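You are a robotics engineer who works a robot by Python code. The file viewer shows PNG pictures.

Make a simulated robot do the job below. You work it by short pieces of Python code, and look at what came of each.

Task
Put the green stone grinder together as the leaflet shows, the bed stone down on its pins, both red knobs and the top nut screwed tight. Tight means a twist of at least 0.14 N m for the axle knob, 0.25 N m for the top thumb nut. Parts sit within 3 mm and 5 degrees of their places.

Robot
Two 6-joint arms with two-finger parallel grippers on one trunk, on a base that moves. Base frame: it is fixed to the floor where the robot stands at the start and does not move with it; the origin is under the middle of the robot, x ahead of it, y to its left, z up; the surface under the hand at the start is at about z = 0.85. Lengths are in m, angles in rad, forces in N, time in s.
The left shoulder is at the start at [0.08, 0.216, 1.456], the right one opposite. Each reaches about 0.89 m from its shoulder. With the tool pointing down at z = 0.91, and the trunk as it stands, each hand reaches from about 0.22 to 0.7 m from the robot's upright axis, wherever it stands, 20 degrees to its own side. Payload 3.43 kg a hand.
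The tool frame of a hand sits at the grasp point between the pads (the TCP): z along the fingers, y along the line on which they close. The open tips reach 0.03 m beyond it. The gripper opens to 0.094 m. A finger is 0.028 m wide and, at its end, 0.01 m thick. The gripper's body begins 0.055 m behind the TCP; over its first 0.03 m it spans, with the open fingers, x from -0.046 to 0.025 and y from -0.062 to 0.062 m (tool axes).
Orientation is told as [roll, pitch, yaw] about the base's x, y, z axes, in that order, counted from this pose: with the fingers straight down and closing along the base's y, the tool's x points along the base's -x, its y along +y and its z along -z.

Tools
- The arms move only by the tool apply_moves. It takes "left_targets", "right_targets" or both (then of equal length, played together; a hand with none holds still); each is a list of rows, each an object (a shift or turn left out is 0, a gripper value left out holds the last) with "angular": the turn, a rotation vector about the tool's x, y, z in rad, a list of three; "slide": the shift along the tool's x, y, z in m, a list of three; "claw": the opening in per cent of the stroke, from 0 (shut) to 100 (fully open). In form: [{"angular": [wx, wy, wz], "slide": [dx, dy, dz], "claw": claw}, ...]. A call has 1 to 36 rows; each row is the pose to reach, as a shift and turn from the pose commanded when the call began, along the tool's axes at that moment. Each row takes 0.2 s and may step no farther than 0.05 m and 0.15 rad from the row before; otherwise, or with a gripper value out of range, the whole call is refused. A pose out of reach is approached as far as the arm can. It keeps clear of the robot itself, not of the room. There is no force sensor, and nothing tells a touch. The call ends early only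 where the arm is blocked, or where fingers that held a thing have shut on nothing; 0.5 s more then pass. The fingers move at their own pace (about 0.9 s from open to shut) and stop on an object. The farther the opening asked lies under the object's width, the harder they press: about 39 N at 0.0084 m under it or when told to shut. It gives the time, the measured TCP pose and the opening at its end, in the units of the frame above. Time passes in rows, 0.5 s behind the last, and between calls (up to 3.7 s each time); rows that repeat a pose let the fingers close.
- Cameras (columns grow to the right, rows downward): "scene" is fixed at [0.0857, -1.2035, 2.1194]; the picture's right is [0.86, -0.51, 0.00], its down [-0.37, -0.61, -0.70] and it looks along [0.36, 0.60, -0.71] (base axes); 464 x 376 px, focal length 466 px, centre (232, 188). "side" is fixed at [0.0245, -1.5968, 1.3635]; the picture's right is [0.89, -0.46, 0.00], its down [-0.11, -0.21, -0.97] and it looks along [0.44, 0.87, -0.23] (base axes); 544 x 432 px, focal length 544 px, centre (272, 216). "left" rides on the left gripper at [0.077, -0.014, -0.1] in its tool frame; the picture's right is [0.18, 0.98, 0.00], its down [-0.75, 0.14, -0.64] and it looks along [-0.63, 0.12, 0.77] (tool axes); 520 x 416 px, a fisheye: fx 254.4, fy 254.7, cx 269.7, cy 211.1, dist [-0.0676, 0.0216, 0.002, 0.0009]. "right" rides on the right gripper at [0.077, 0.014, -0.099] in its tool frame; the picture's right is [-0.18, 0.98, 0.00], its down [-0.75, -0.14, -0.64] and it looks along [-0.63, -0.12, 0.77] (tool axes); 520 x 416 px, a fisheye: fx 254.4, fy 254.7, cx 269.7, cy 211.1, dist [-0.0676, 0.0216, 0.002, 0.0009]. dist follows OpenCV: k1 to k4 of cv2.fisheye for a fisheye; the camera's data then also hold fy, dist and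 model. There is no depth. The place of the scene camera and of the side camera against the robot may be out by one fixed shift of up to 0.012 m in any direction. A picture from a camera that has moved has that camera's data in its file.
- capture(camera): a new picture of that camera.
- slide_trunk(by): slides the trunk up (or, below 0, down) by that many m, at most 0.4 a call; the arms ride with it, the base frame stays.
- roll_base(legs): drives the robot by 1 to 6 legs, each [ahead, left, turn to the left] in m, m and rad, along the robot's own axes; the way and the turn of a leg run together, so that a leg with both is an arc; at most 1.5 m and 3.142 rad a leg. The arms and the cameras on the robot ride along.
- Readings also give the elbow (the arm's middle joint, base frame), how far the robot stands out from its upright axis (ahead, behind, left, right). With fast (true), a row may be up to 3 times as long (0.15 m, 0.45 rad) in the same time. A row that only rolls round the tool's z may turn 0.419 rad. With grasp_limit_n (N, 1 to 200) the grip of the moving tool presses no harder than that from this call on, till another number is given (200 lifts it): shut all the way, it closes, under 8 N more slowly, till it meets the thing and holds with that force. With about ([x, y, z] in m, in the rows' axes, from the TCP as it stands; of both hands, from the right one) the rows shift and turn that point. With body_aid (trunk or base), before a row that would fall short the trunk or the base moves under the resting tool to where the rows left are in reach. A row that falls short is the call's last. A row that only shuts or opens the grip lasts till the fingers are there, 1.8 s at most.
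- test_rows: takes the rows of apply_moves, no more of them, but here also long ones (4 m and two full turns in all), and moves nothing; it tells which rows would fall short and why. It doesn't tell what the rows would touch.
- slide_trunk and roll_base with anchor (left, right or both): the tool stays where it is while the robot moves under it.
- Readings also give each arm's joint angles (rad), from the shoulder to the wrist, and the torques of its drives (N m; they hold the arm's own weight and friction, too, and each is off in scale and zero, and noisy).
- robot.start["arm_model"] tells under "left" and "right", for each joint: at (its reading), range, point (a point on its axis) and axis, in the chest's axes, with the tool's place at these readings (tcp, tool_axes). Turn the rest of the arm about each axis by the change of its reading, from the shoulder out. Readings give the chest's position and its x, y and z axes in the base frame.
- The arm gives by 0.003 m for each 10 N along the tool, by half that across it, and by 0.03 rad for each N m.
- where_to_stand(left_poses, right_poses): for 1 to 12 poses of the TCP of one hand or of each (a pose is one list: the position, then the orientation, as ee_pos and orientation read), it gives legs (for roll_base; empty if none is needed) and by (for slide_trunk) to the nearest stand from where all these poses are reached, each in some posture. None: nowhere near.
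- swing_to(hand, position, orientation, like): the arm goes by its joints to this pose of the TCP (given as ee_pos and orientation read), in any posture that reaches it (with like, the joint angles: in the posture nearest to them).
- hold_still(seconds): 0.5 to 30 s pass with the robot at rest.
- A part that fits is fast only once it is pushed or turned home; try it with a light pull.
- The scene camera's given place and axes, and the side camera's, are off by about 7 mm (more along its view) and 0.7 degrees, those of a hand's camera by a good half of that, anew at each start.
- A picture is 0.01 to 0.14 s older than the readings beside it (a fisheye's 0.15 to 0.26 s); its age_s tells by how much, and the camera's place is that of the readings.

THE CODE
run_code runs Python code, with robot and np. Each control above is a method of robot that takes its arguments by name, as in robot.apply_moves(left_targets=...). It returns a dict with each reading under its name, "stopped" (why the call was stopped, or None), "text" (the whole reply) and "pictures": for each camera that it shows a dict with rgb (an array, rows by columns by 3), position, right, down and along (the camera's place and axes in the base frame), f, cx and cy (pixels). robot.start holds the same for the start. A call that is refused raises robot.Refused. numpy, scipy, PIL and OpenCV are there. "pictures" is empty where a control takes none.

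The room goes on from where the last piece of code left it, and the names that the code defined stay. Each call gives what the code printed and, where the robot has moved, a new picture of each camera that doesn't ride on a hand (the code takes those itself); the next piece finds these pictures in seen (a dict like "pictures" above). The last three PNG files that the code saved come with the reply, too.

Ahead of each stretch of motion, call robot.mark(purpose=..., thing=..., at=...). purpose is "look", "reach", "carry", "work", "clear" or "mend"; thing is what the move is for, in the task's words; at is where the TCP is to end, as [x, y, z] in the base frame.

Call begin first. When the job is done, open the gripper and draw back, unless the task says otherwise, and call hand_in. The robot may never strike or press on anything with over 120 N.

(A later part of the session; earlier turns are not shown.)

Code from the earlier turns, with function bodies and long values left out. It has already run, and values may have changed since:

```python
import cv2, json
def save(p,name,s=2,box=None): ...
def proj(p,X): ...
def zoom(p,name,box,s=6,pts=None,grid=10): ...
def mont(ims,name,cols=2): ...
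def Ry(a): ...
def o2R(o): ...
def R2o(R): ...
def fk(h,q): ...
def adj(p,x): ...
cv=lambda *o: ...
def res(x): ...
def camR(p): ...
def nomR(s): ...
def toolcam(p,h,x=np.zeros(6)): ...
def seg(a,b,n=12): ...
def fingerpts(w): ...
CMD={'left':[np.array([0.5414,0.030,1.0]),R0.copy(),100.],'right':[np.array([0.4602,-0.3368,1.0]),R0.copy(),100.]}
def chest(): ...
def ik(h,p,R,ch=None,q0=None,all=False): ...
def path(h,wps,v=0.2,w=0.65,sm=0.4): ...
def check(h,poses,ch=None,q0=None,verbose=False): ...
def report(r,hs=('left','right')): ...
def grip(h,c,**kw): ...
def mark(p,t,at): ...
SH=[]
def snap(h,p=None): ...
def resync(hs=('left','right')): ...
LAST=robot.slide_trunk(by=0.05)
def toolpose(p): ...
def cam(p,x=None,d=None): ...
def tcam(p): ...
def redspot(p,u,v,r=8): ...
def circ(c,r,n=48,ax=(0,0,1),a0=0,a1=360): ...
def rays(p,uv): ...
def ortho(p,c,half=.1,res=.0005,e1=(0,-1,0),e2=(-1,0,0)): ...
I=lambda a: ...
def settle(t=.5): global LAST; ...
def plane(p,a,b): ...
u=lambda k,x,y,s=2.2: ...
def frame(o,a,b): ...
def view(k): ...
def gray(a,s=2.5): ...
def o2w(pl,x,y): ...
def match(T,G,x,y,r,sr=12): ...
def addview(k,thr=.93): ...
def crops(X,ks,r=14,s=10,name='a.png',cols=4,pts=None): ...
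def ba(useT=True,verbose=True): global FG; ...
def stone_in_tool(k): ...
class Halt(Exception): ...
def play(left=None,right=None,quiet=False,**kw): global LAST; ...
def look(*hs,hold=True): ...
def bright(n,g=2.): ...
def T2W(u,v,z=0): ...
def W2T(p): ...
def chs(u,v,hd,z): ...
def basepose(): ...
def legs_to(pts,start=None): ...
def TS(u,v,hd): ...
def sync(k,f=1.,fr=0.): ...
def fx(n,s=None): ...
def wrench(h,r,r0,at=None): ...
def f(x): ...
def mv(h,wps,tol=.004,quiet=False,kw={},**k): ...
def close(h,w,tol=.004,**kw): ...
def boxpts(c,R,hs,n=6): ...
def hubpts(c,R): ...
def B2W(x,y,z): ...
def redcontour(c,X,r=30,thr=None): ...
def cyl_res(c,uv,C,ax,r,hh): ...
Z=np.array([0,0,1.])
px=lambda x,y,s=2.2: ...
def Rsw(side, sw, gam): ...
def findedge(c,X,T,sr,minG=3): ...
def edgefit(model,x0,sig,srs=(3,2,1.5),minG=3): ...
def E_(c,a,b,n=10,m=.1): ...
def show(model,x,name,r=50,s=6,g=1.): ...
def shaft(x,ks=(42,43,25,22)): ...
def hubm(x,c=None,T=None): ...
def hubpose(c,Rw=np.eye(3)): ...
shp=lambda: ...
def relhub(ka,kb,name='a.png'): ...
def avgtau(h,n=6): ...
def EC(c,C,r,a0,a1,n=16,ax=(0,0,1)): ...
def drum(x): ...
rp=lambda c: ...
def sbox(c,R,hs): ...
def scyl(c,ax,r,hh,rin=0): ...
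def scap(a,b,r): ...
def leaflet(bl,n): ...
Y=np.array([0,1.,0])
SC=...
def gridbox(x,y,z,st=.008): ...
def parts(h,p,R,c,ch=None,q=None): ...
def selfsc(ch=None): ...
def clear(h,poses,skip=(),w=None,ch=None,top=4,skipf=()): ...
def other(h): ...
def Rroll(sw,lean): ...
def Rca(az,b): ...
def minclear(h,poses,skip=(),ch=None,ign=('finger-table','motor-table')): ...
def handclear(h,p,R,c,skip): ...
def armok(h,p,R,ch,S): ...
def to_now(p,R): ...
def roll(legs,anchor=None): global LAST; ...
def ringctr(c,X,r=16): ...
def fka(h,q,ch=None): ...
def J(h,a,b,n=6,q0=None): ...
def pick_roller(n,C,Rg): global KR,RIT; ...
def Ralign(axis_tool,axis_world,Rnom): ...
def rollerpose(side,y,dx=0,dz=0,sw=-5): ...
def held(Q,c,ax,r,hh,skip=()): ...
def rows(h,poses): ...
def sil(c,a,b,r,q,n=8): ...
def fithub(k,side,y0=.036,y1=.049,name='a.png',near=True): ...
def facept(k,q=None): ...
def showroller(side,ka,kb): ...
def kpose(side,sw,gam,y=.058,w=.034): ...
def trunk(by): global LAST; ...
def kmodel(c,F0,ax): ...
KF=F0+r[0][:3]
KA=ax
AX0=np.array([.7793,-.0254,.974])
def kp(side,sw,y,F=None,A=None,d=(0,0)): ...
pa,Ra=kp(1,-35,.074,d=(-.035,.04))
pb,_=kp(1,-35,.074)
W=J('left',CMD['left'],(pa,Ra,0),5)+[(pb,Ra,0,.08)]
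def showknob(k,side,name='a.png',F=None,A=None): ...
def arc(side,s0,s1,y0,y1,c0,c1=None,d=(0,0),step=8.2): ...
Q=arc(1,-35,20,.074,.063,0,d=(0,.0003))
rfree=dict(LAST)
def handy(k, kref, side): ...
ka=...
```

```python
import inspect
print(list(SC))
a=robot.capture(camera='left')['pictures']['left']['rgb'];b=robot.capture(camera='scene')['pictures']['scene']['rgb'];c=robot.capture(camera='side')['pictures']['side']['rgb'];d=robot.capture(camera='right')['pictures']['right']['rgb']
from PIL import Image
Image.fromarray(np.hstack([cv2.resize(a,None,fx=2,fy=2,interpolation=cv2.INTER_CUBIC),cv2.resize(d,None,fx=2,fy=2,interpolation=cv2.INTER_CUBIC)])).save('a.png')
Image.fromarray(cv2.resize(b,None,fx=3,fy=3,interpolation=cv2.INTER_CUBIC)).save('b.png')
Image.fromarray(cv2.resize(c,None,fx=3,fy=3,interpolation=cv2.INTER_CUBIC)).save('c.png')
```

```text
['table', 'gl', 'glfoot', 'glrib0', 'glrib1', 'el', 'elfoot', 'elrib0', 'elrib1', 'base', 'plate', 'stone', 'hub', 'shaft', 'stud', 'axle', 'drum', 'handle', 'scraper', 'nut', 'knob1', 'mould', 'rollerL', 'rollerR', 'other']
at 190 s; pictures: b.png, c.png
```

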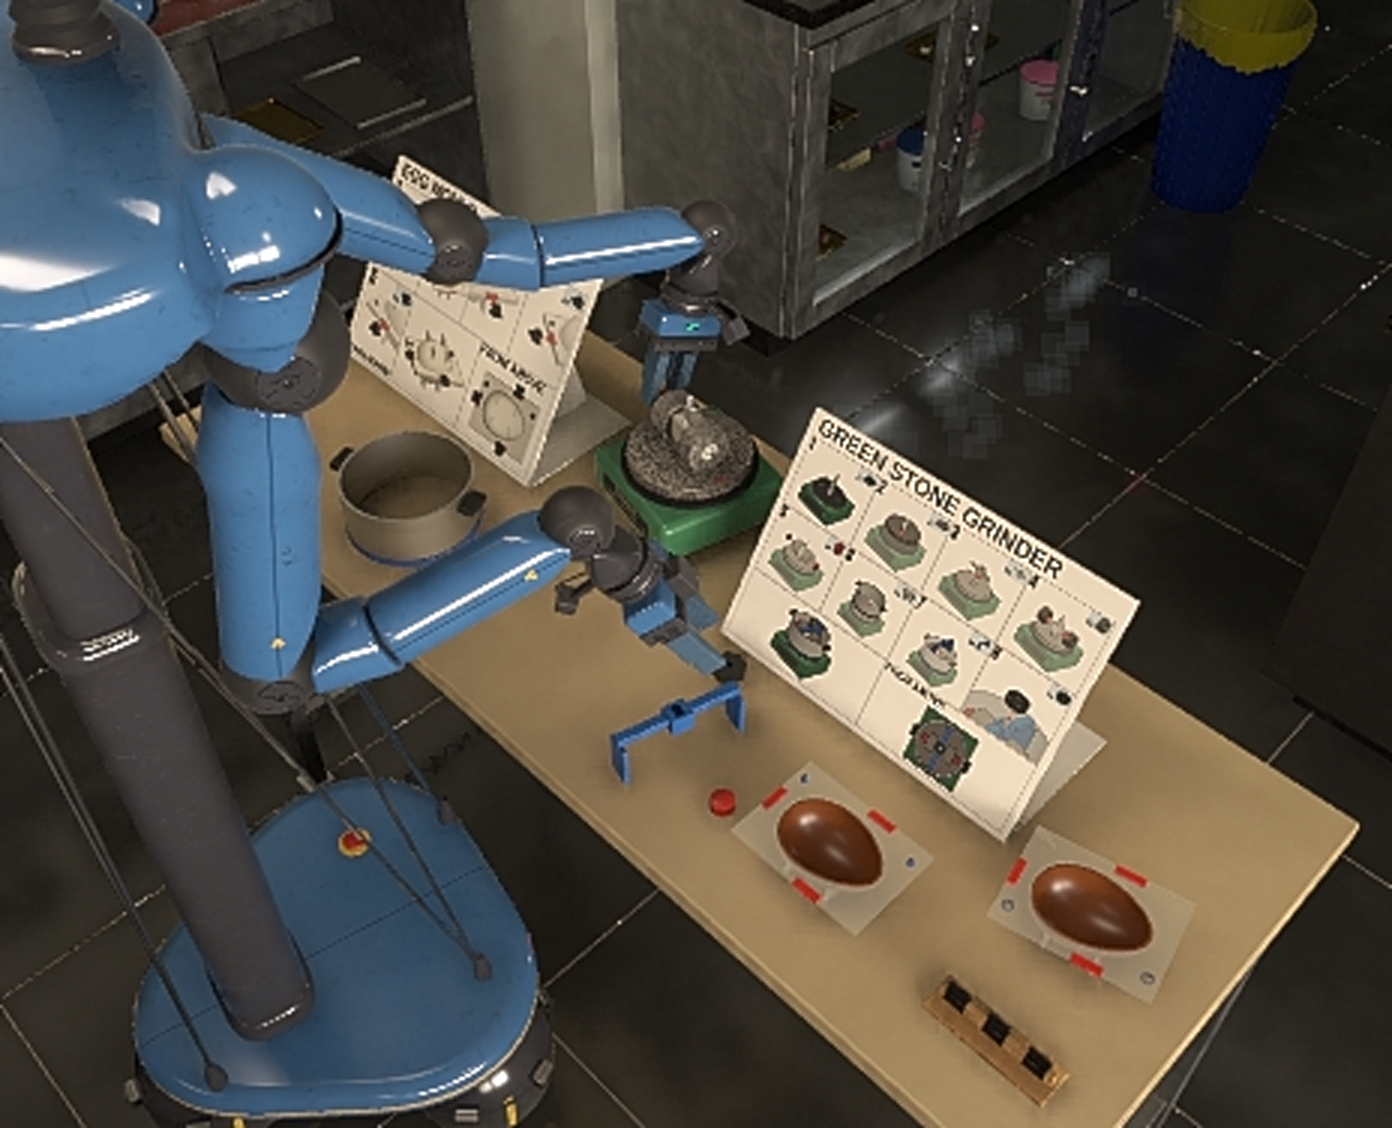

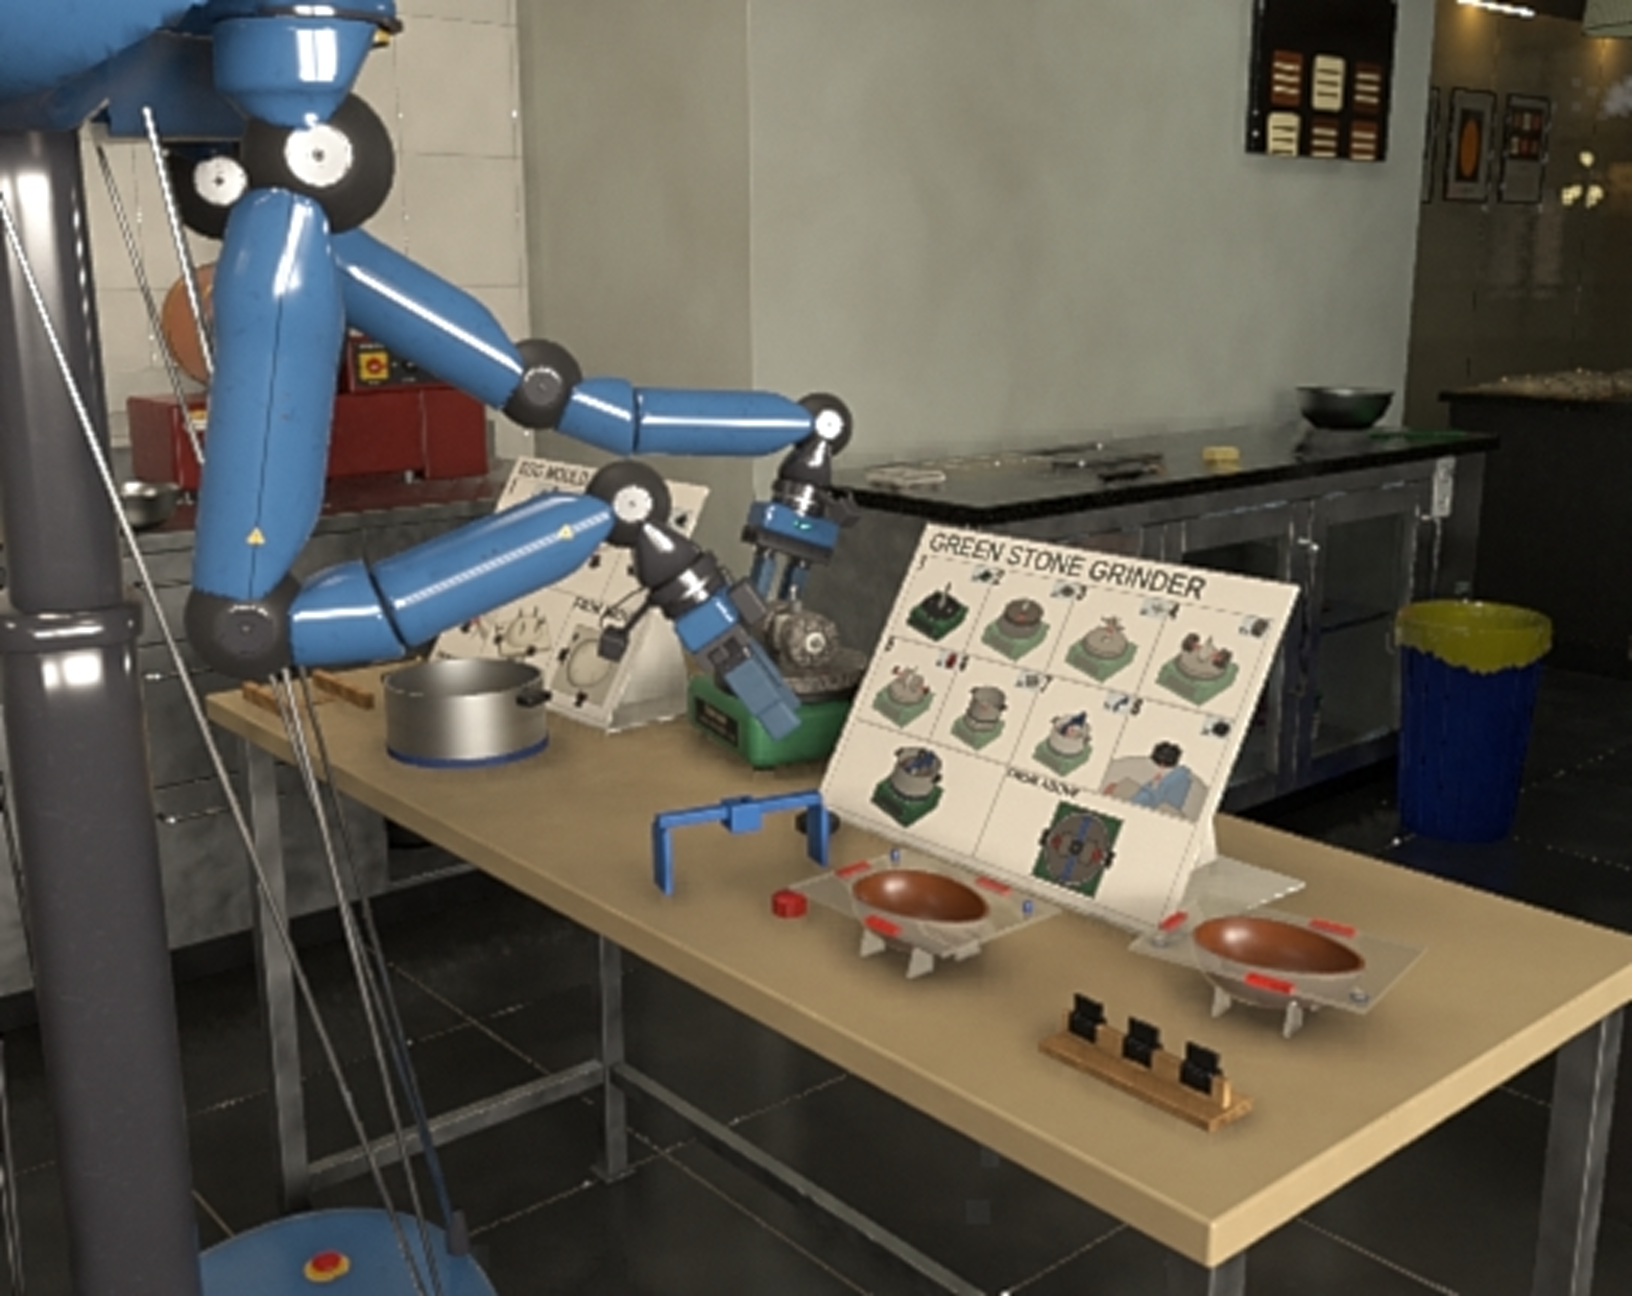

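```python
Image.fromarray(cv2.resize(a,None,fx=3,fy=3,interpolation=cv2.INTER_CUBIC)).save('a.png')
showknob(75,1,'b.png')
Q=arc(1,20,-70,.0565,.0555,0,d=(0,.0005));other('left');print(len(Q),check('left',Q),clear('left',Q,w=.0272,top=8))
```

```text
face [-0.5 59.1 -0.2] axis [ 0.0022 -1.     -0.0032]
12 (np.float64(0.145), np.float64(0.26), array([-0.3925, -0.0493,  0.    ,  1.6416, -0.6253, -0.4609,  2.2648])) finger-stone 6@11, finger-axle 8@3, finger-rollerL 9@11, upper-rodA 15@11, motor-el 18@11, elbow-rodA 19@11, body-base 22@11, finger-plate 22@11
at 190 s; pictures: a.png, b.png
```

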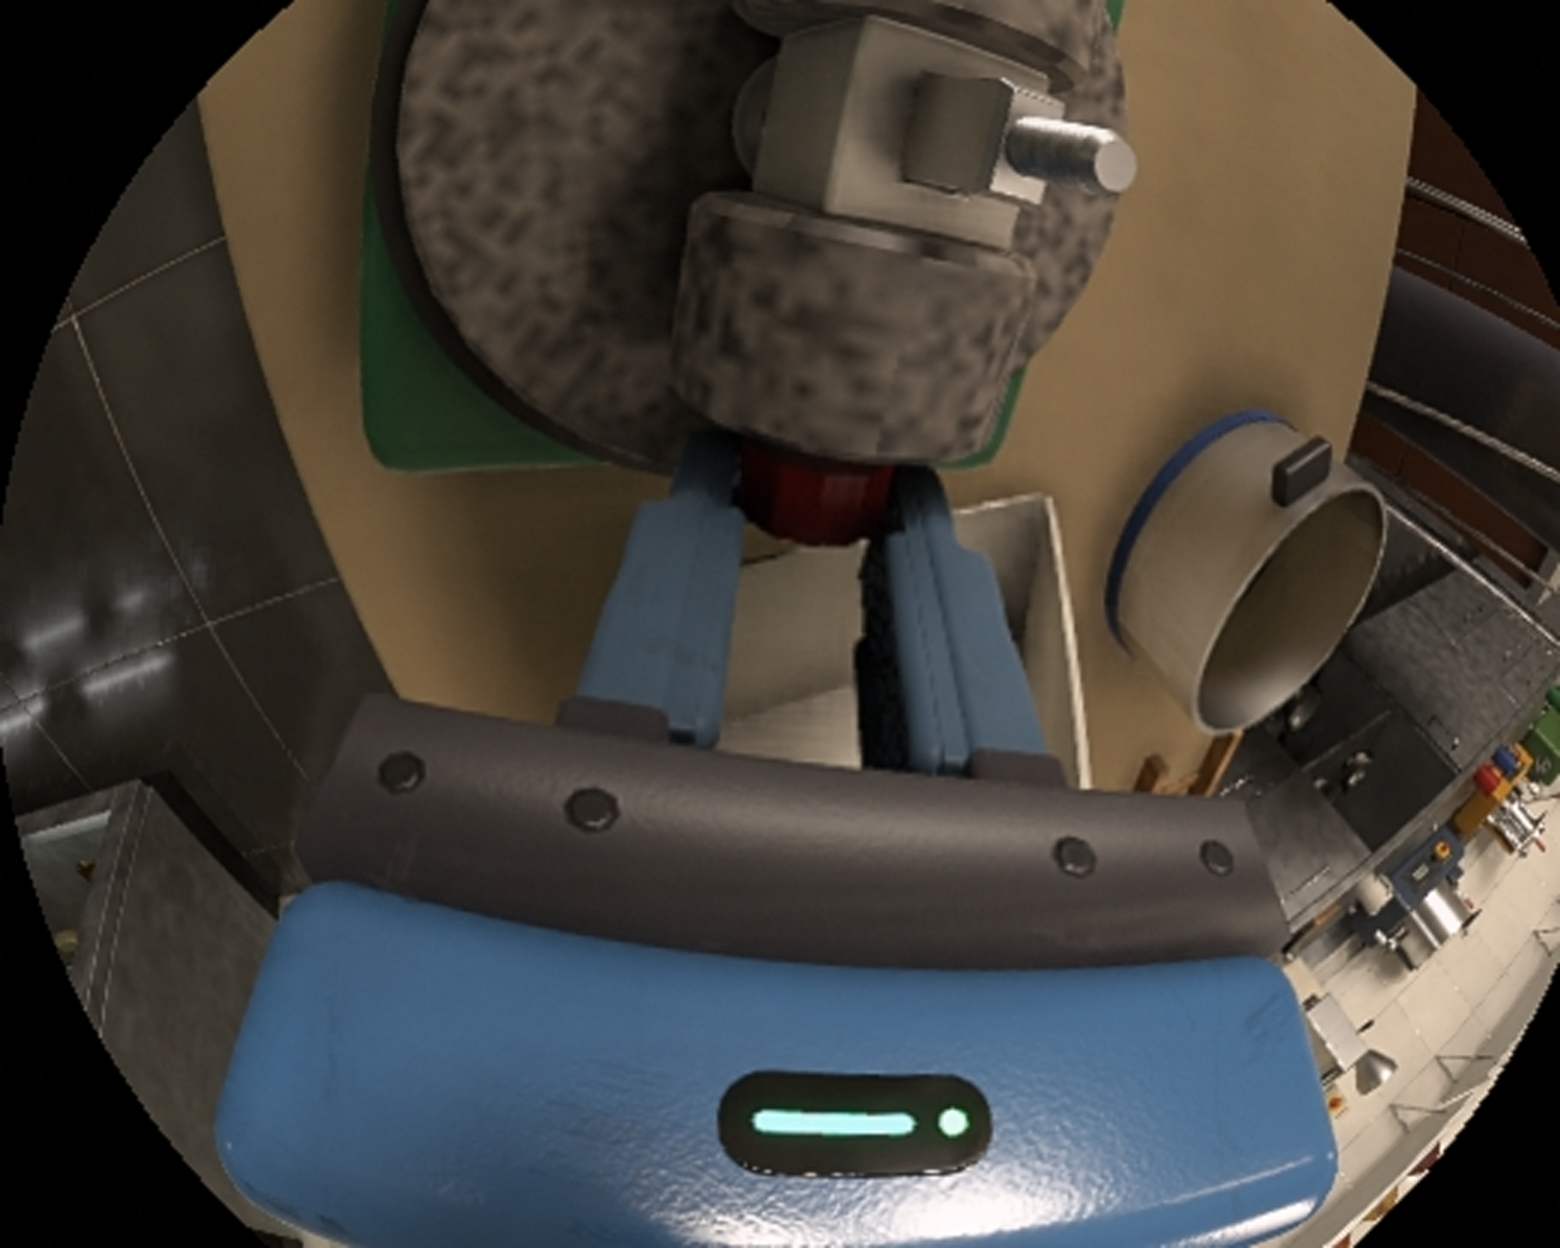

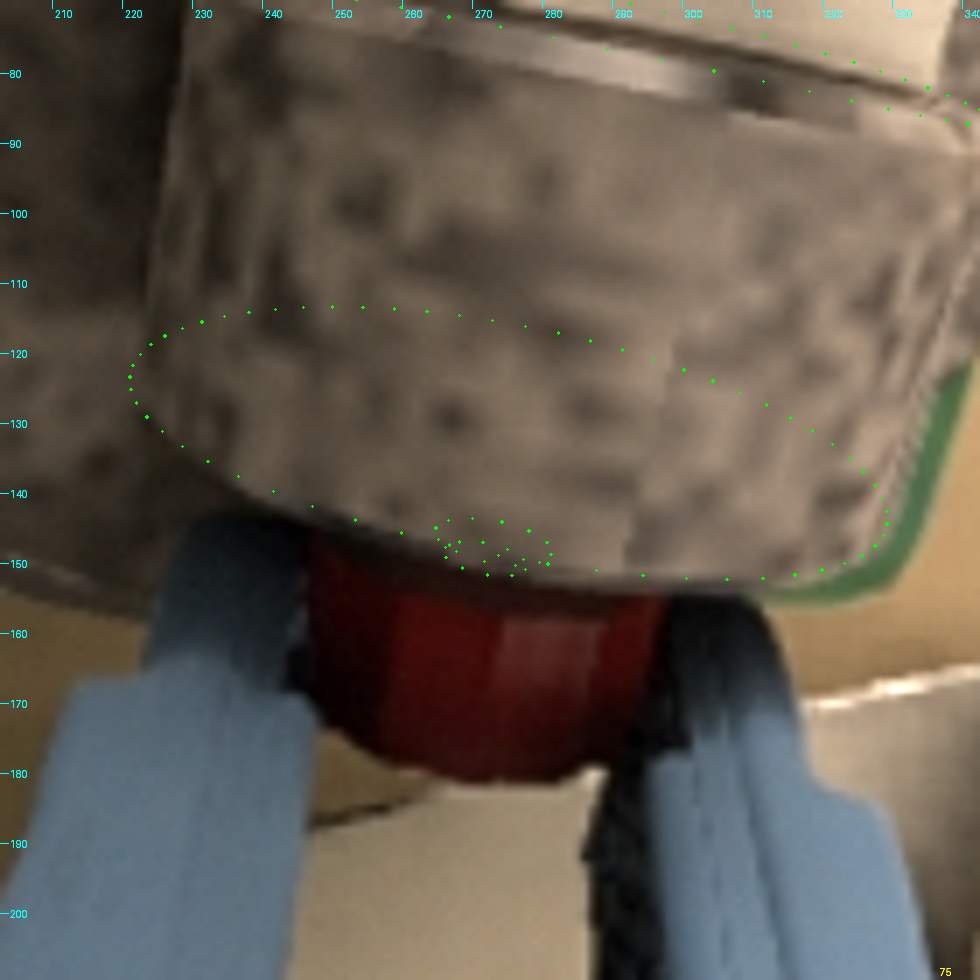

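```python
mark('work','red knob',Q[-1][0])
r=play(left=Q)
k=look('left');SH[k]['sw']=-70;r70=LAST
print(LAST['text'])
showknob(k,1,'a.png');save(SH[k],'b.png',2)
```

```text
left pos [0.7571 0.0474 0.9828] err mm [-0.4 -1.6  0.2] rot err [-0.    -0.001  0.002] open 0.0272 
   q [-0.393, -0.054, 0.0, 1.649, -0.623, -0.466, 2.264] tau [2.02, 10.04, -0.8, 11.2, -0.84, 0.53, -0.24]
t 192.5 chest [0.1794, -0.0393, 1.4453] base [0.1775, -0.0381, 0.037]
snap 76 left cam-implied tcp - read [0.4 1.1 0.3] - cmd [-0.1 -0.5  0.5] [0.0017 0.0025 0.0016]
 view 76 n 0 tcp [0.7573 0.0479 0.983 ] -cmd mm [-0.2 -1.1  0.4] rot [0.0018 0.0016 0.0024]
clock: 193.0
left_ee_pos: [0.7571, 0.0474, 0.9828]
left_orientation: [-1.222, 0.02, 1.505]
left_opening: 0.0272
left_joint angles: [-0.393, -0.054, 0.0, 1.649, -0.621, -0.466, 2.26]
left_joint torques: [2.04, 10.34, -0.95, 10.85, -0.89, 0.52, -0.23]
left_elbow: [0.2678, 0.1754, 1.0824]
right_ee_pos: [0.5998, -0.3436, 1.0008]
right_orientation: [-0.002, -0.611, -0.448]
right_opening: 0.0513
right_joint angles: [0.211, -0.319, 0.0, 2.255, -0.162, -1.346, 0.264]
right_joint torques: [0.99, 3.55, -0.58, 5.72, -0.16, 0.55, 0.09]
right_elbow: [0.1898, -0.2391, 1.0894]
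trunk travel left (down, up): [-0.777, 0.063]
robot x, y, heading: [0.1775, -0.0381, 0.037]
stands out: [0.62, 0.403, 0.373, 0.376]
chest position: [0.1795, -0.0395, 1.4453]
chest axes: [[0.9993, 0.0368, -0.0002], [-0.0368, 0.9993, 0.0004], [0.0002, -0.0004, 1.0]]
face [-0.2 54.5  0.8] axis [ 0.0024 -1.     -0.0018]
at 193 s; pictures: scene, side, a.png, b.png
```

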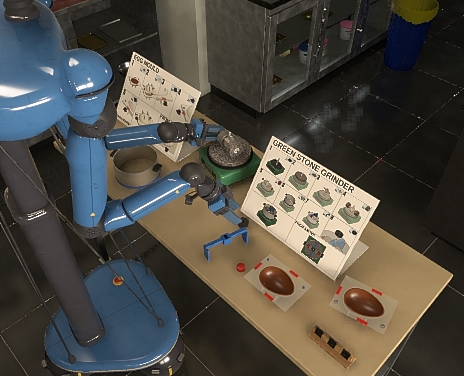

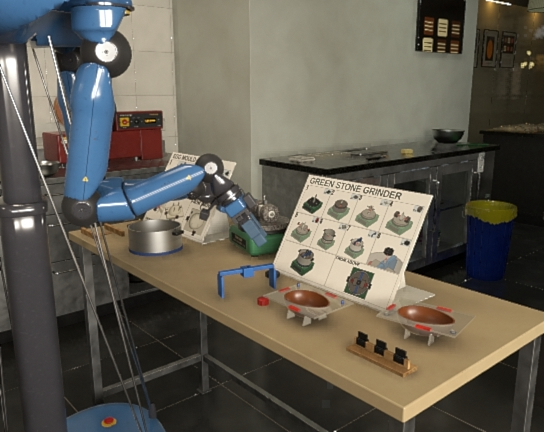

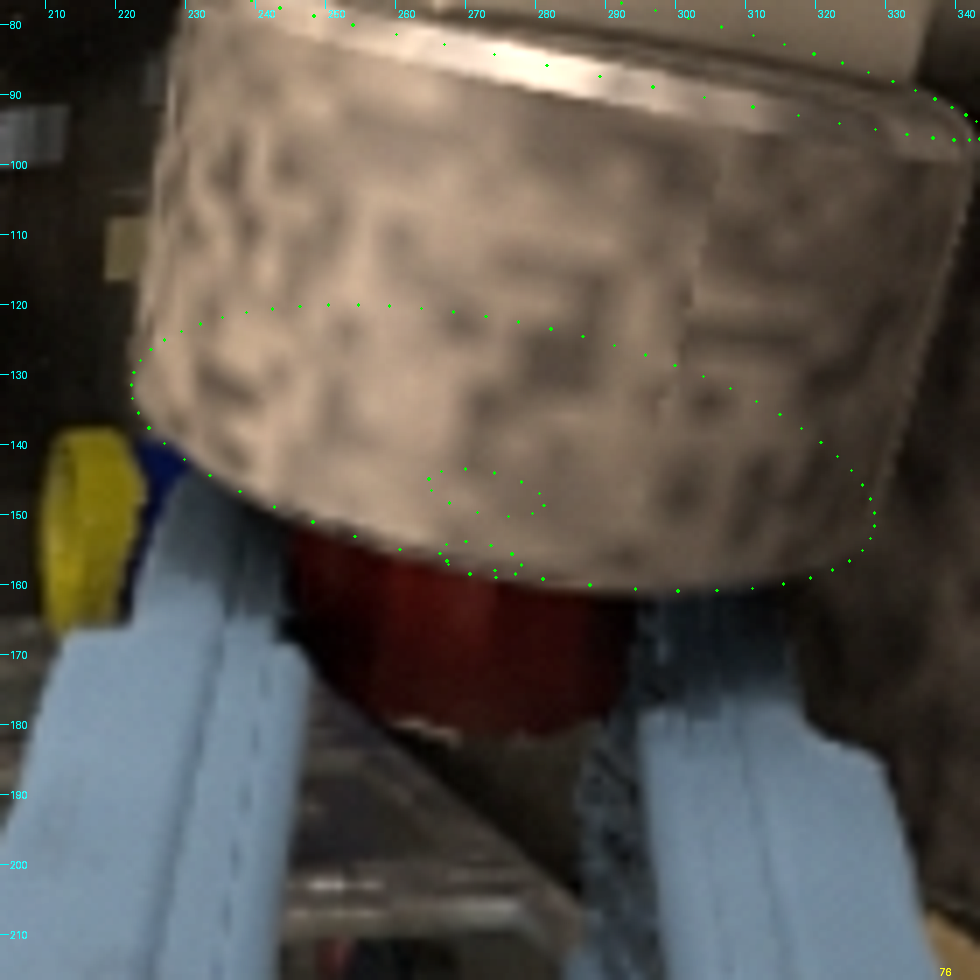

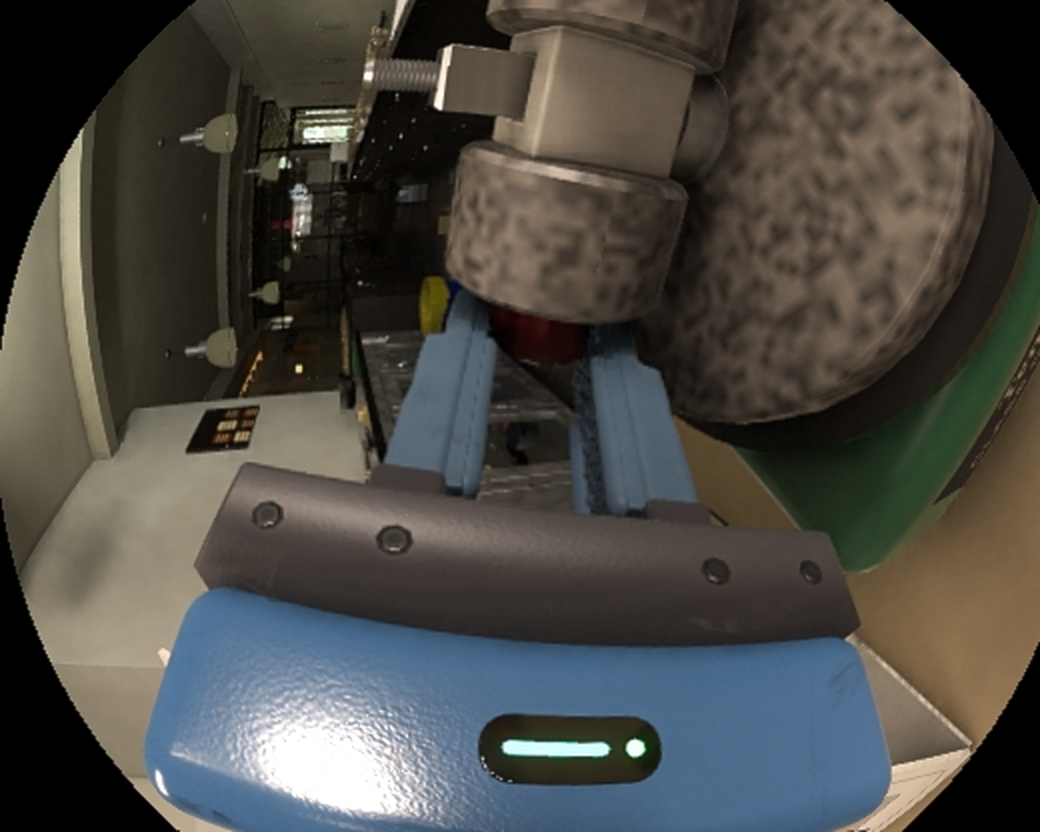

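```python
p,R=kp(1,-70,.0525,d=(0,0))
r=play(left=[(p,R,0)]*2)
k2=look('left');SH[k2]['sw']=-70
print(handy(k2,76,1),wrench('left',LAST,r70),LAST['chest position'])
showknob(k2,1,'a.png')
```

```text
left pos [0.7575 0.0463 0.9825] err mm [-0.   0.3  0.4] rot err [-0.001 -0.002  0.005] open 0.0272 
   q [-0.401, -0.051, 0.0, 1.644, -0.646, -0.469, 2.288] tau [-1.01, 9.19, -0.84, 8.76, -0.47, 0.56, -0.26]
t 193.6 chest [0.1778, -0.0366, 1.4459] base [0.1775, -0.0379, 0.037]
snap 77 left cam-implied tcp - read [-0.4  1.3  0.3] - cmd [-0.4  1.6  0.7] [-0.0018  0.0016 -0.0016]
 view 77 n 0 tcp [0.7573 0.0469 0.9827] -cmd mm [-0.2  0.9  0.5] rot [ 0.0008 -0.0029  0.0079]
(np.float64(0.0), np.float64(0.0), 1.0) (array([0.9079, 8.2084, 4.9218]), array([-0.2207,  0.3314, -0.6428])) [0.1779, -0.037, 1.4458]
face [-0.  53.6  0.6] axis [ 0.0079 -1.     -0.0008]
at 194 s; pictures: scene, side, a.png
```

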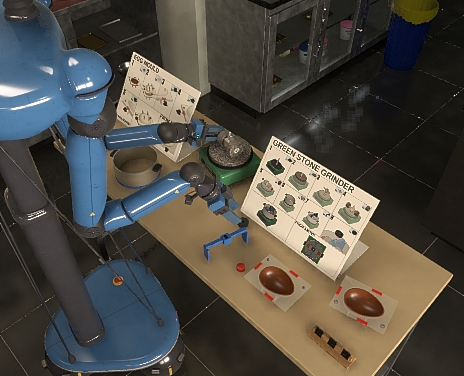

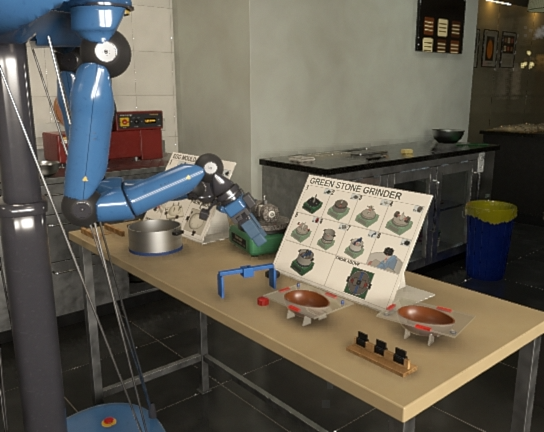

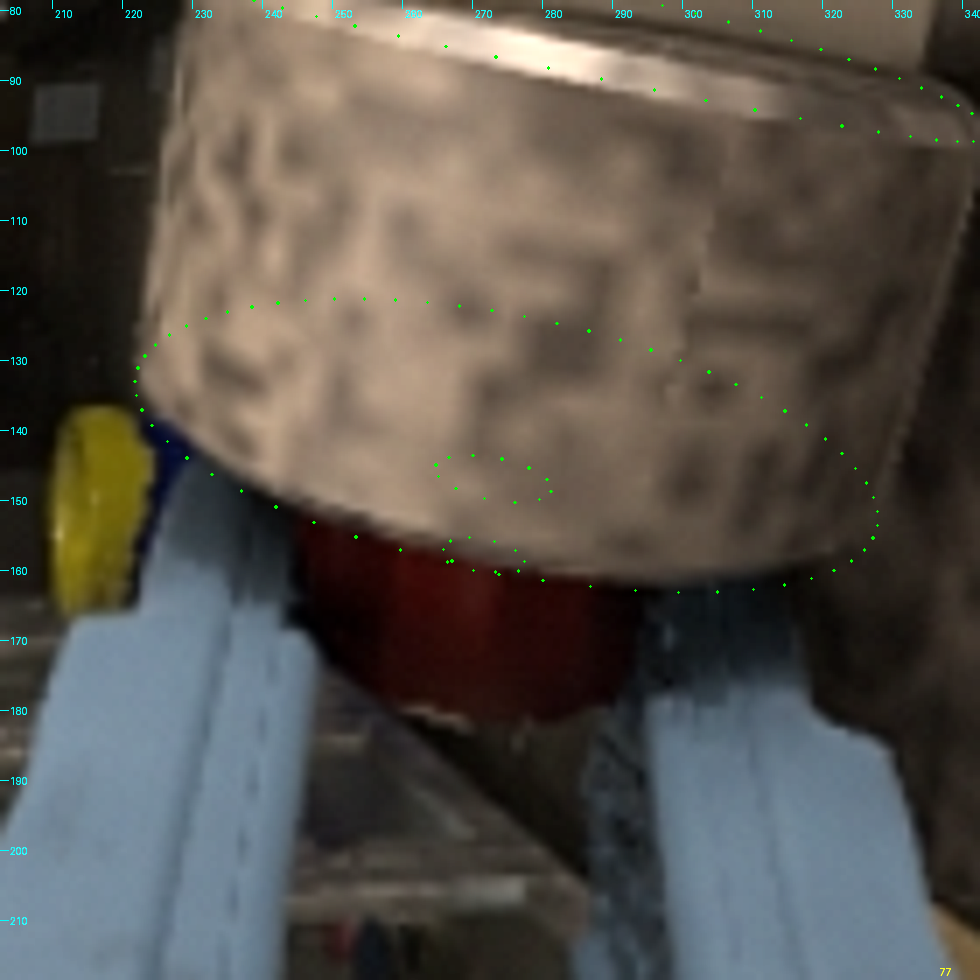

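```python
p,R=kp(1,-70,.054)
Q=[(p,R,0),(p,R,36)]+arc(1,-70,20,.054,.0535,36,38)
print(clear('left',Q[1:],top=5))
mark('work','red knob',Q[-1][0])
r=play(left=Q)
k=look('left');SH[k]['sw']=20;r20=LAST
print(handy(k,75,1),handy(k,74,1),LAST['chest position'])
showknob(k,1,'a.png')
```

```text
finger-stone 2@0, finger-rollerL 7@12, finger-axle 12@8, upper-rodA 15@0, finger-plate 18@0
left pos [0.7868 0.0474 0.9946] err mm [-0.6  0.4 -1.2] rot err [0.    0.    0.002] open 0.0369 
   q [-0.229, 0.887, 0.0, 0.621, 0.14, -1.836, 1.787] tau [0.07, 23.45, -0.76, 8.89, -0.21, -0.5, -0.2]
t 197.8 chest [0.1783, -0.0383, 1.4464] base [0.1774, -0.0381, 0.037]
snap 78 left cam-implied tcp - read [0.9 1.1 1.7] - cmd [0.5 1.4 0.2] [ 0.0033  0.0016 -0.0006]
 view 78 n 0 tcp [0.7875 0.0479 0.9952] -cmd mm [ 0.   0.9 -0.6] rot [ 0.0001 -0.001   0.002 ]
(np.float64(-4.0), np.float64(1.0), 0.97) (np.float64(-8.8), np.float64(1.0), 0.99) [0.1787, -0.0384, 1.4464]
face [ 0.1 54.3 -0.6] axis [ 0.002  -1.     -0.0001]
at 198 s; pictures: scene, side, a.png
```

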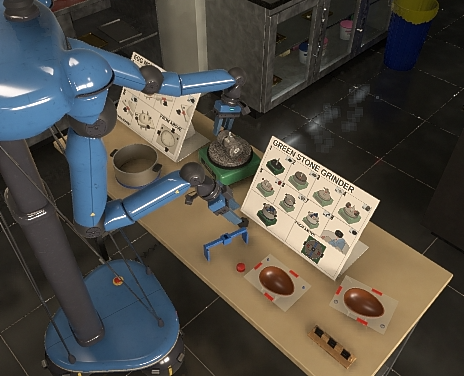

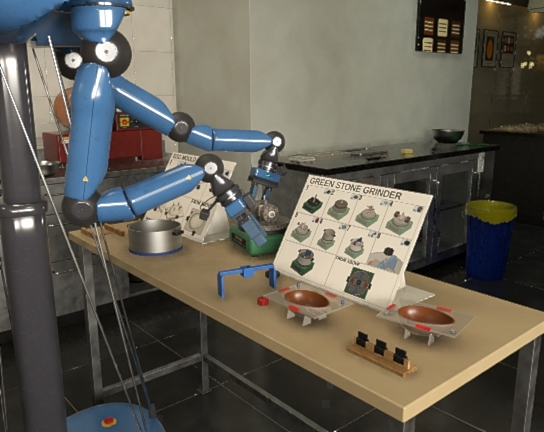

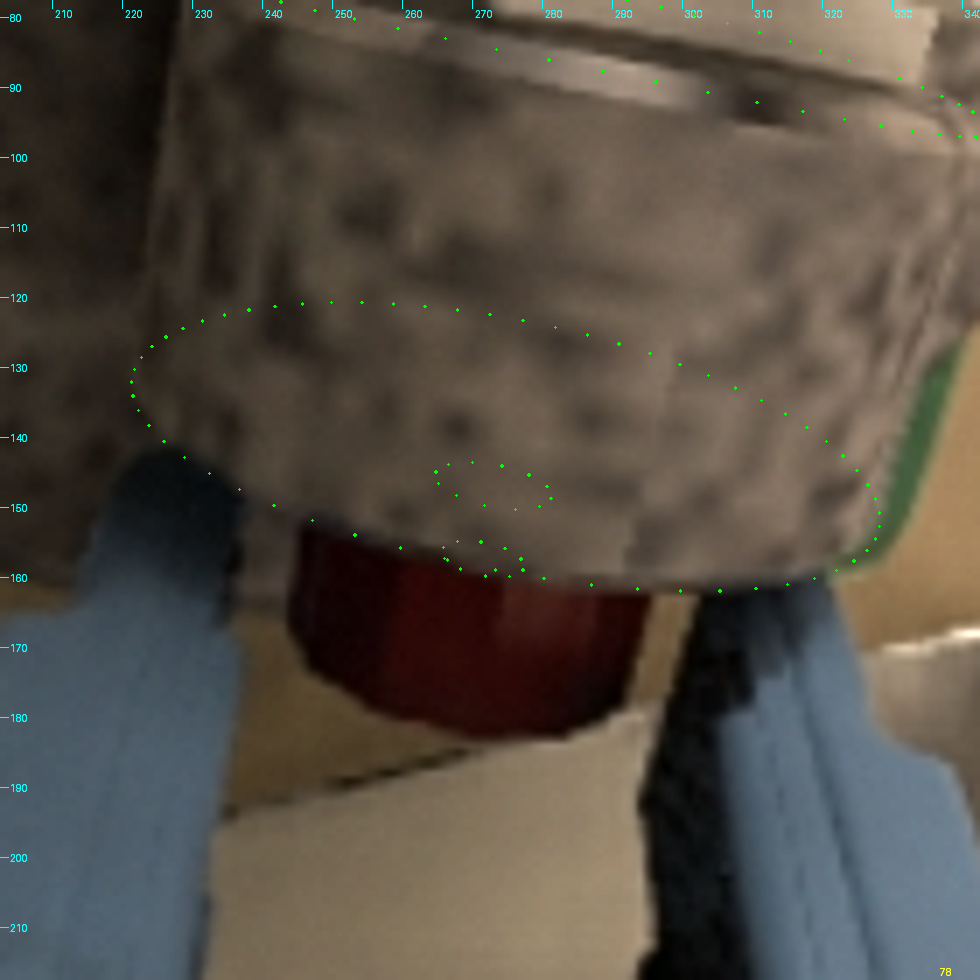

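```python
def knoby(k,side,verbose=False):
    # axial place of the knob's face, from its back rim against the roller's outer rim
    c=cam(k);sw=SH[k]['sw'];a=c['rgb'].astype(np.float32);out=[]
    from scipy.ndimage import map_coordinates as mc
    ys=np.arange(.058,.082,.0001)
    for an in np.radians(np.linspace(-25,25,11)):
        n=Ry(sw)@np.array([np.sin(an),0,np.cos(an)]);uv=proj(c,AX0+n*.0138+side*Y*ys[:,None])
        v=np.array([mc(a[...,i],[uv[:,1],uv[:,0]],order=1) for i in range(3)]);m=(v[0]-v[1])/(v[0]+v[1]+8)
        idx=np.where(m>.33)[0]
        if len(idx): out.append(ys[idx[-1]])
    return round((np.median(out)-.014)*1e3,2)
print(knoby(75,1) if 'sw' in SH[75] else None,knoby(76,1),knoby(77,1),knoby(78,1))
Q=arc(1,20,-70,.0535,.0515,0,d=(.0003,0))
mark('work','red knob',Q[-1][0])
r=close('left',.0272,grasp_limit_n=14)
r=play(left=Q)
k=look('left');SH[k]['sw']=-70
print(handy(k,76,1),wrench('left',LAST,r70),LAST['chest position'],knoby(k,1))
showknob(k,1,'a.png')
```

```text
None 53.8 52.7 54.3
left pos [0.7871 0.0463 0.9953] err mm [-0.3 -0.7 -0.5] rot err [ 0.006  0.001 -0.001] open 0.0276 
   q [-0.23, 0.885, 0.0, 0.621, 0.138, -1.836, 1.789] tau [0.55, 25.14, -0.8, 9.16, -0.08, -0.44, -0.2]
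t 200.3 chest [0.1788, -0.0384, 1.4464] base [0.1774, -0.0381, 0.037]
left pos [0.7587 0.0456 0.9825] err mm [0.9 0.6 0.4] rot err [-0.002 -0.006  0.002] open 0.0275 
   q [-0.398, -0.047, 0.0, 1.637, -0.649, -0.457, 2.293] tau [-0.75, 10.12, -0.55, 10.88, -0.48, 0.96, -0.29]
t 203.1 chest [0.178, -0.0381, 1.4462] base [0.1775, -0.038, 0.037]
snap 79 left cam-implied tcp - read [-0.1 -0.2 -0.8] - cmd [ 0.8  0.3 -0.4] [ 0.0013 -0.0012  0.0002]
 view 79 n 0 tcp [0.7587 0.0454 0.9821] -cmd mm [0.8 0.4 0. ] rot [-0.0036 -0.0039  0.0028]
(np.float64(-1.4), np.float64(1.2), 0.99) (array([1.6089, 6.3686, 0.0463]), array([-0.1524, -0.2516, -0.1363])) [0.1778, -0.0383, 1.4462] 50.7
face [ 1.2 51.9  0.2] axis [ 0.0028 -1.      0.0036]
at 204 s; pictures: scene, side, a.png
```

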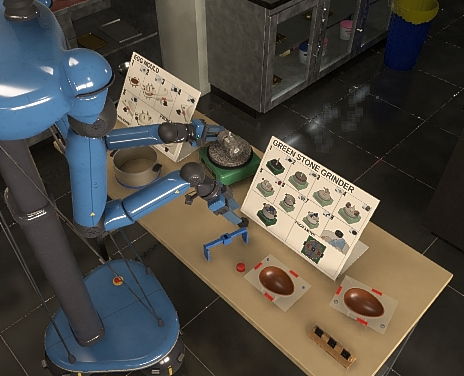

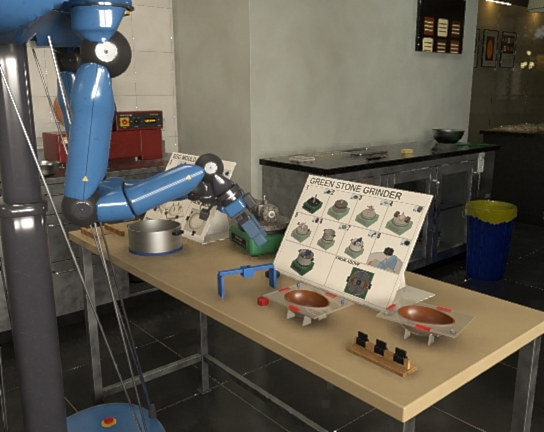

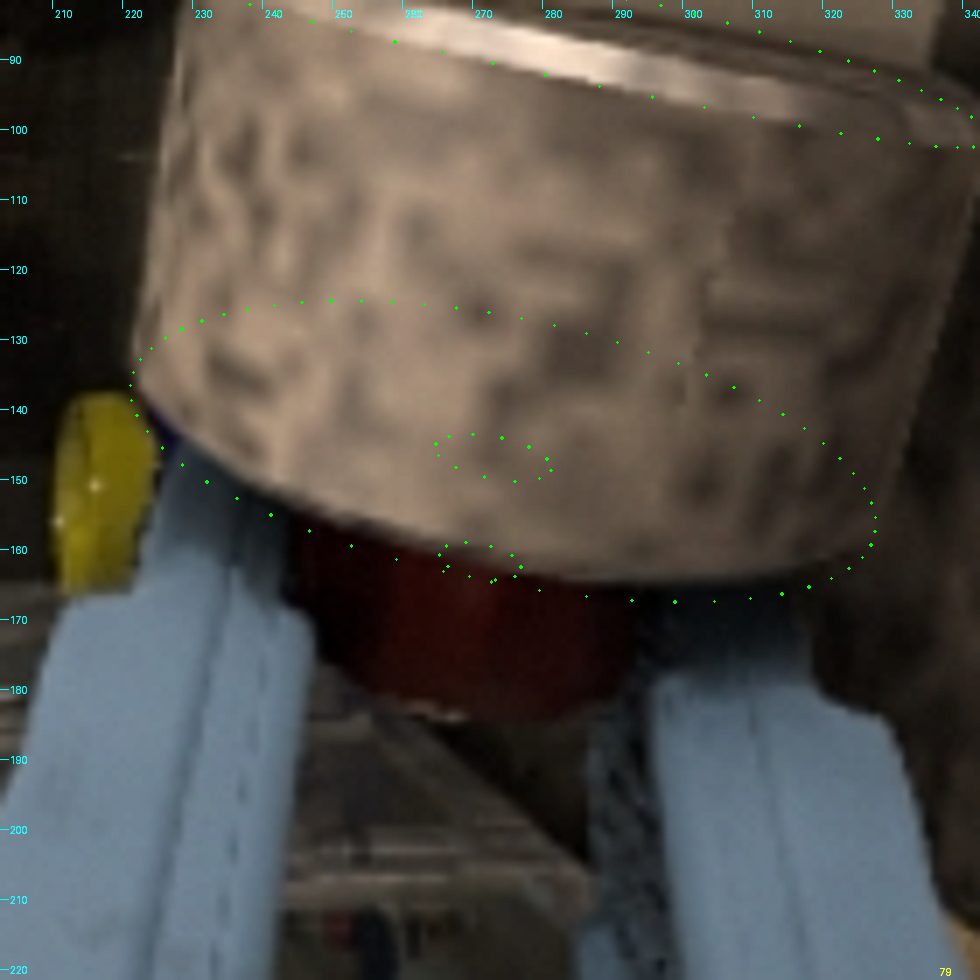

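```python
from scipy.ndimage import map_coordinates as mc
def kgap(k,side):
    # knob's back rim and the roller's outer rim along the same lines: their axial distance (mm)
    c=cam(k);sw=SH[k]['sw'];a=cv2.GaussianBlur(c['rgb'].astype(np.float32),(0,0),.6);o1=[];o2=[]
    ys=np.arange(.040,.082,.00005)
    for an in np.radians(np.linspace(-22,22,15)):
        n=Ry(sw)@np.array([np.sin(an),0,np.cos(an)]);uv=proj(c,AX0+n*.0138+side*Y*ys[:,None])
        v=np.array([mc(a[...,i],[uv[:,1],uv[:,0]],order=1) for i in range(3)]);m=(v[0]-v[1])/(v[0]+v[1]+8)
        idx=np.where(m>.33)[0]
        if len(idx): o1.append(ys[idx[-1]]);o2.append(ys[idx[0]])
    return round(np.mean(o1)*1e3,2),round(np.mean(o2)*1e3,2),round((np.mean(o1)-np.mean(o2))*1e3,2)
SH[75]['sw']=20
for k in(75,78,76,77,79): print(k,kgap(k,1))
mont([zoom(SH[k],None,(170,0,520,260),3,grid=20) for k in(76,77,79)],'a.png',2)
for nm,box in(('stud',(180,15,265,60)),('hub',(275,20,345,85)),('roller',(240,100,320,150)),('stone',(380,40,470,180)),('base',(420,200,480,280)),('bin',(205,135,222,170))):
    x0,y0,x1,y1=box;o=[]
    for k in(77,79):
        g=lambda j:cv2.resize(cv2.cvtColor(SH[j]['rgb'].astype(np.uint8),cv2.COLOR_RGB2GRAY),None,fx=4,fy=4,interpolation=cv2.INTER_CUBIC)
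        m=cv2.matchTemplate(g(k)[4*y0-40:4*y1+40,4*x0-40:4*x1+40],g(76)[4*y0:4*y1,4*x0:4*x1],cv2.TM_CCOEFF_NORMED);j,i=np.unravel_index(m.argmax(),m.shape);o.append(((i-40)/4,(j-40)/4))
    print(nm,np.array(o).tolist())
```

```text
75 (np.float64(72.19), np.float64(58.71), np.float64(13.48))
78 (np.float64(68.32), np.float64(56.42), np.float64(11.91))
76 (np.float64(67.61), np.float64(56.4), np.float64(11.21))
77 (np.float64(66.5), np.float64(55.43), np.float64(11.07))
79 (np.float64(64.87), np.float64(55.12), np.float64(9.76))
stud [[-0.25, 1.0], [-0.25, 2.5]]
hub [[0.0, 0.0], [1.25, 2.75]]
roller [[0.0, 0.0], [1.5, 3.5]]
stone [[-0.75, 2.0], [1.75, 5.5]]
base [[-1.0, 1.25], [0.5, 5.5]]
bin [[0.25, -0.75], [0.75, 0.0]]
at 204 s; pictures: none, as the robot has not moved
```

```python
def ratchet(h,side,y0,y1,lim=14,d=(0,0),yb=None):
    s0,s1=(20,-70) if side==1 else(-70,20)
    yb=y0 if yb is None else yb
    Q=[(CMD[h][0],CMD[h][1],35)]+arc(side,s1,s0,y0,yb,35,d=d);Q2=arc(side,s0,s1,yb,y1,0,d=d)
    mark('work','red knob',Q2[-1][0])
    play(**{h:Q},quiet=True);ka=snap(h)['id'];SH[ka]['sw']=s0
    ra=close(h,.0275,grasp_limit_n=lim,quiet=True);kb=snap(h)['id'];SH[kb]['sw']=s0
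    r=play(**{h:Q2});kc=snap(h)['id'];SH[kc]['sw']=s1
    print('open',ra[h+'_opening'],r[h+'_opening'],'gaps',[float(kgap(k,side)[2]) for k in(ka,kb,kc)])
    return ka,kb,kc
ks=ratchet('left',1,.0525,.0515,yb=.052)
print(wrench('left',LAST,r70,at=AX0+Y*.058))
mont([zoom(SH[k],None,(225,135,325,205),7) for k in(78,76,79)+ks],'a.png',3);bright('a.png',1.8)
```

```text
snap 80 left cam-implied tcp - read [-1.6 -1.2  0.1] - cmd [-0.5 -0.9  0.8] [ 0.0036  0.0007 -0.0004]
snap 81 left cam-implied tcp - read [ 0.3 -0.2  1.1] - cmd [0.  0.8 0.3] [ 0.0004 -0.0039 -0.    ]
left pos [0.7571 0.0452 0.9824] err mm [-0.4  0.2  0.3] rot err [-0.003 -0.004  0.01 ] open 0.0278 
   q [-0.405, -0.047, 0.0, 1.639, -0.668, -0.469, 2.314] tau [-1.39, 9.12, -0.81, 9.54, -0.49, 0.68, -0.33]
t 211.8 chest [0.1793, -0.0387, 1.4465] base [0.1775, -0.038, 0.037]
snap 82 left cam-implied tcp - read [ 0.9  0.2 -0.8] - cmd [ 0.5  0.4 -0.6] [0.0011 0.0003 0.0015]
open 0.0278 0.0278 gaps [11.38, 11.22, 7.54]
(array([2.3274, 7.118 , 2.5774]), array([-0.3188,  0.128 , -0.673 ]))
at 212 s; pictures: scene, side
```

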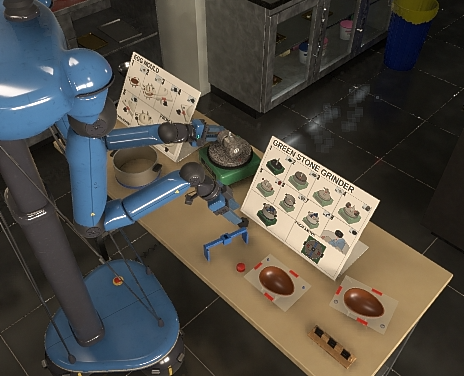

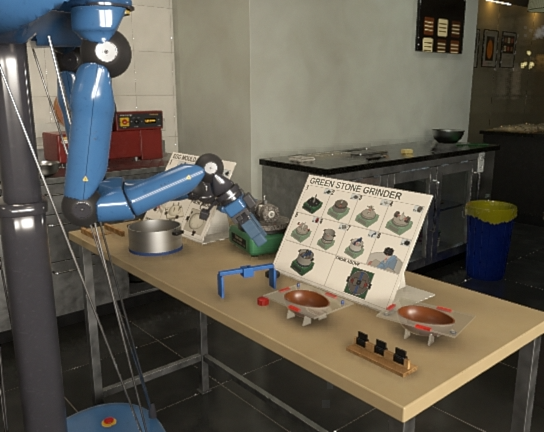

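View /a.png

```text
The path /a.png does not exist. Please provide a valid path.
```

```python
import os;print(os.getcwd())
mont([zoom(SH[k],None,(225,135,325,205),5) for k in(78,76,79)+ks],'a.png',3);bright('a.png',1.8)
```

```text
/workdir/runs/start0
at 212 s; pictures: a.png
```

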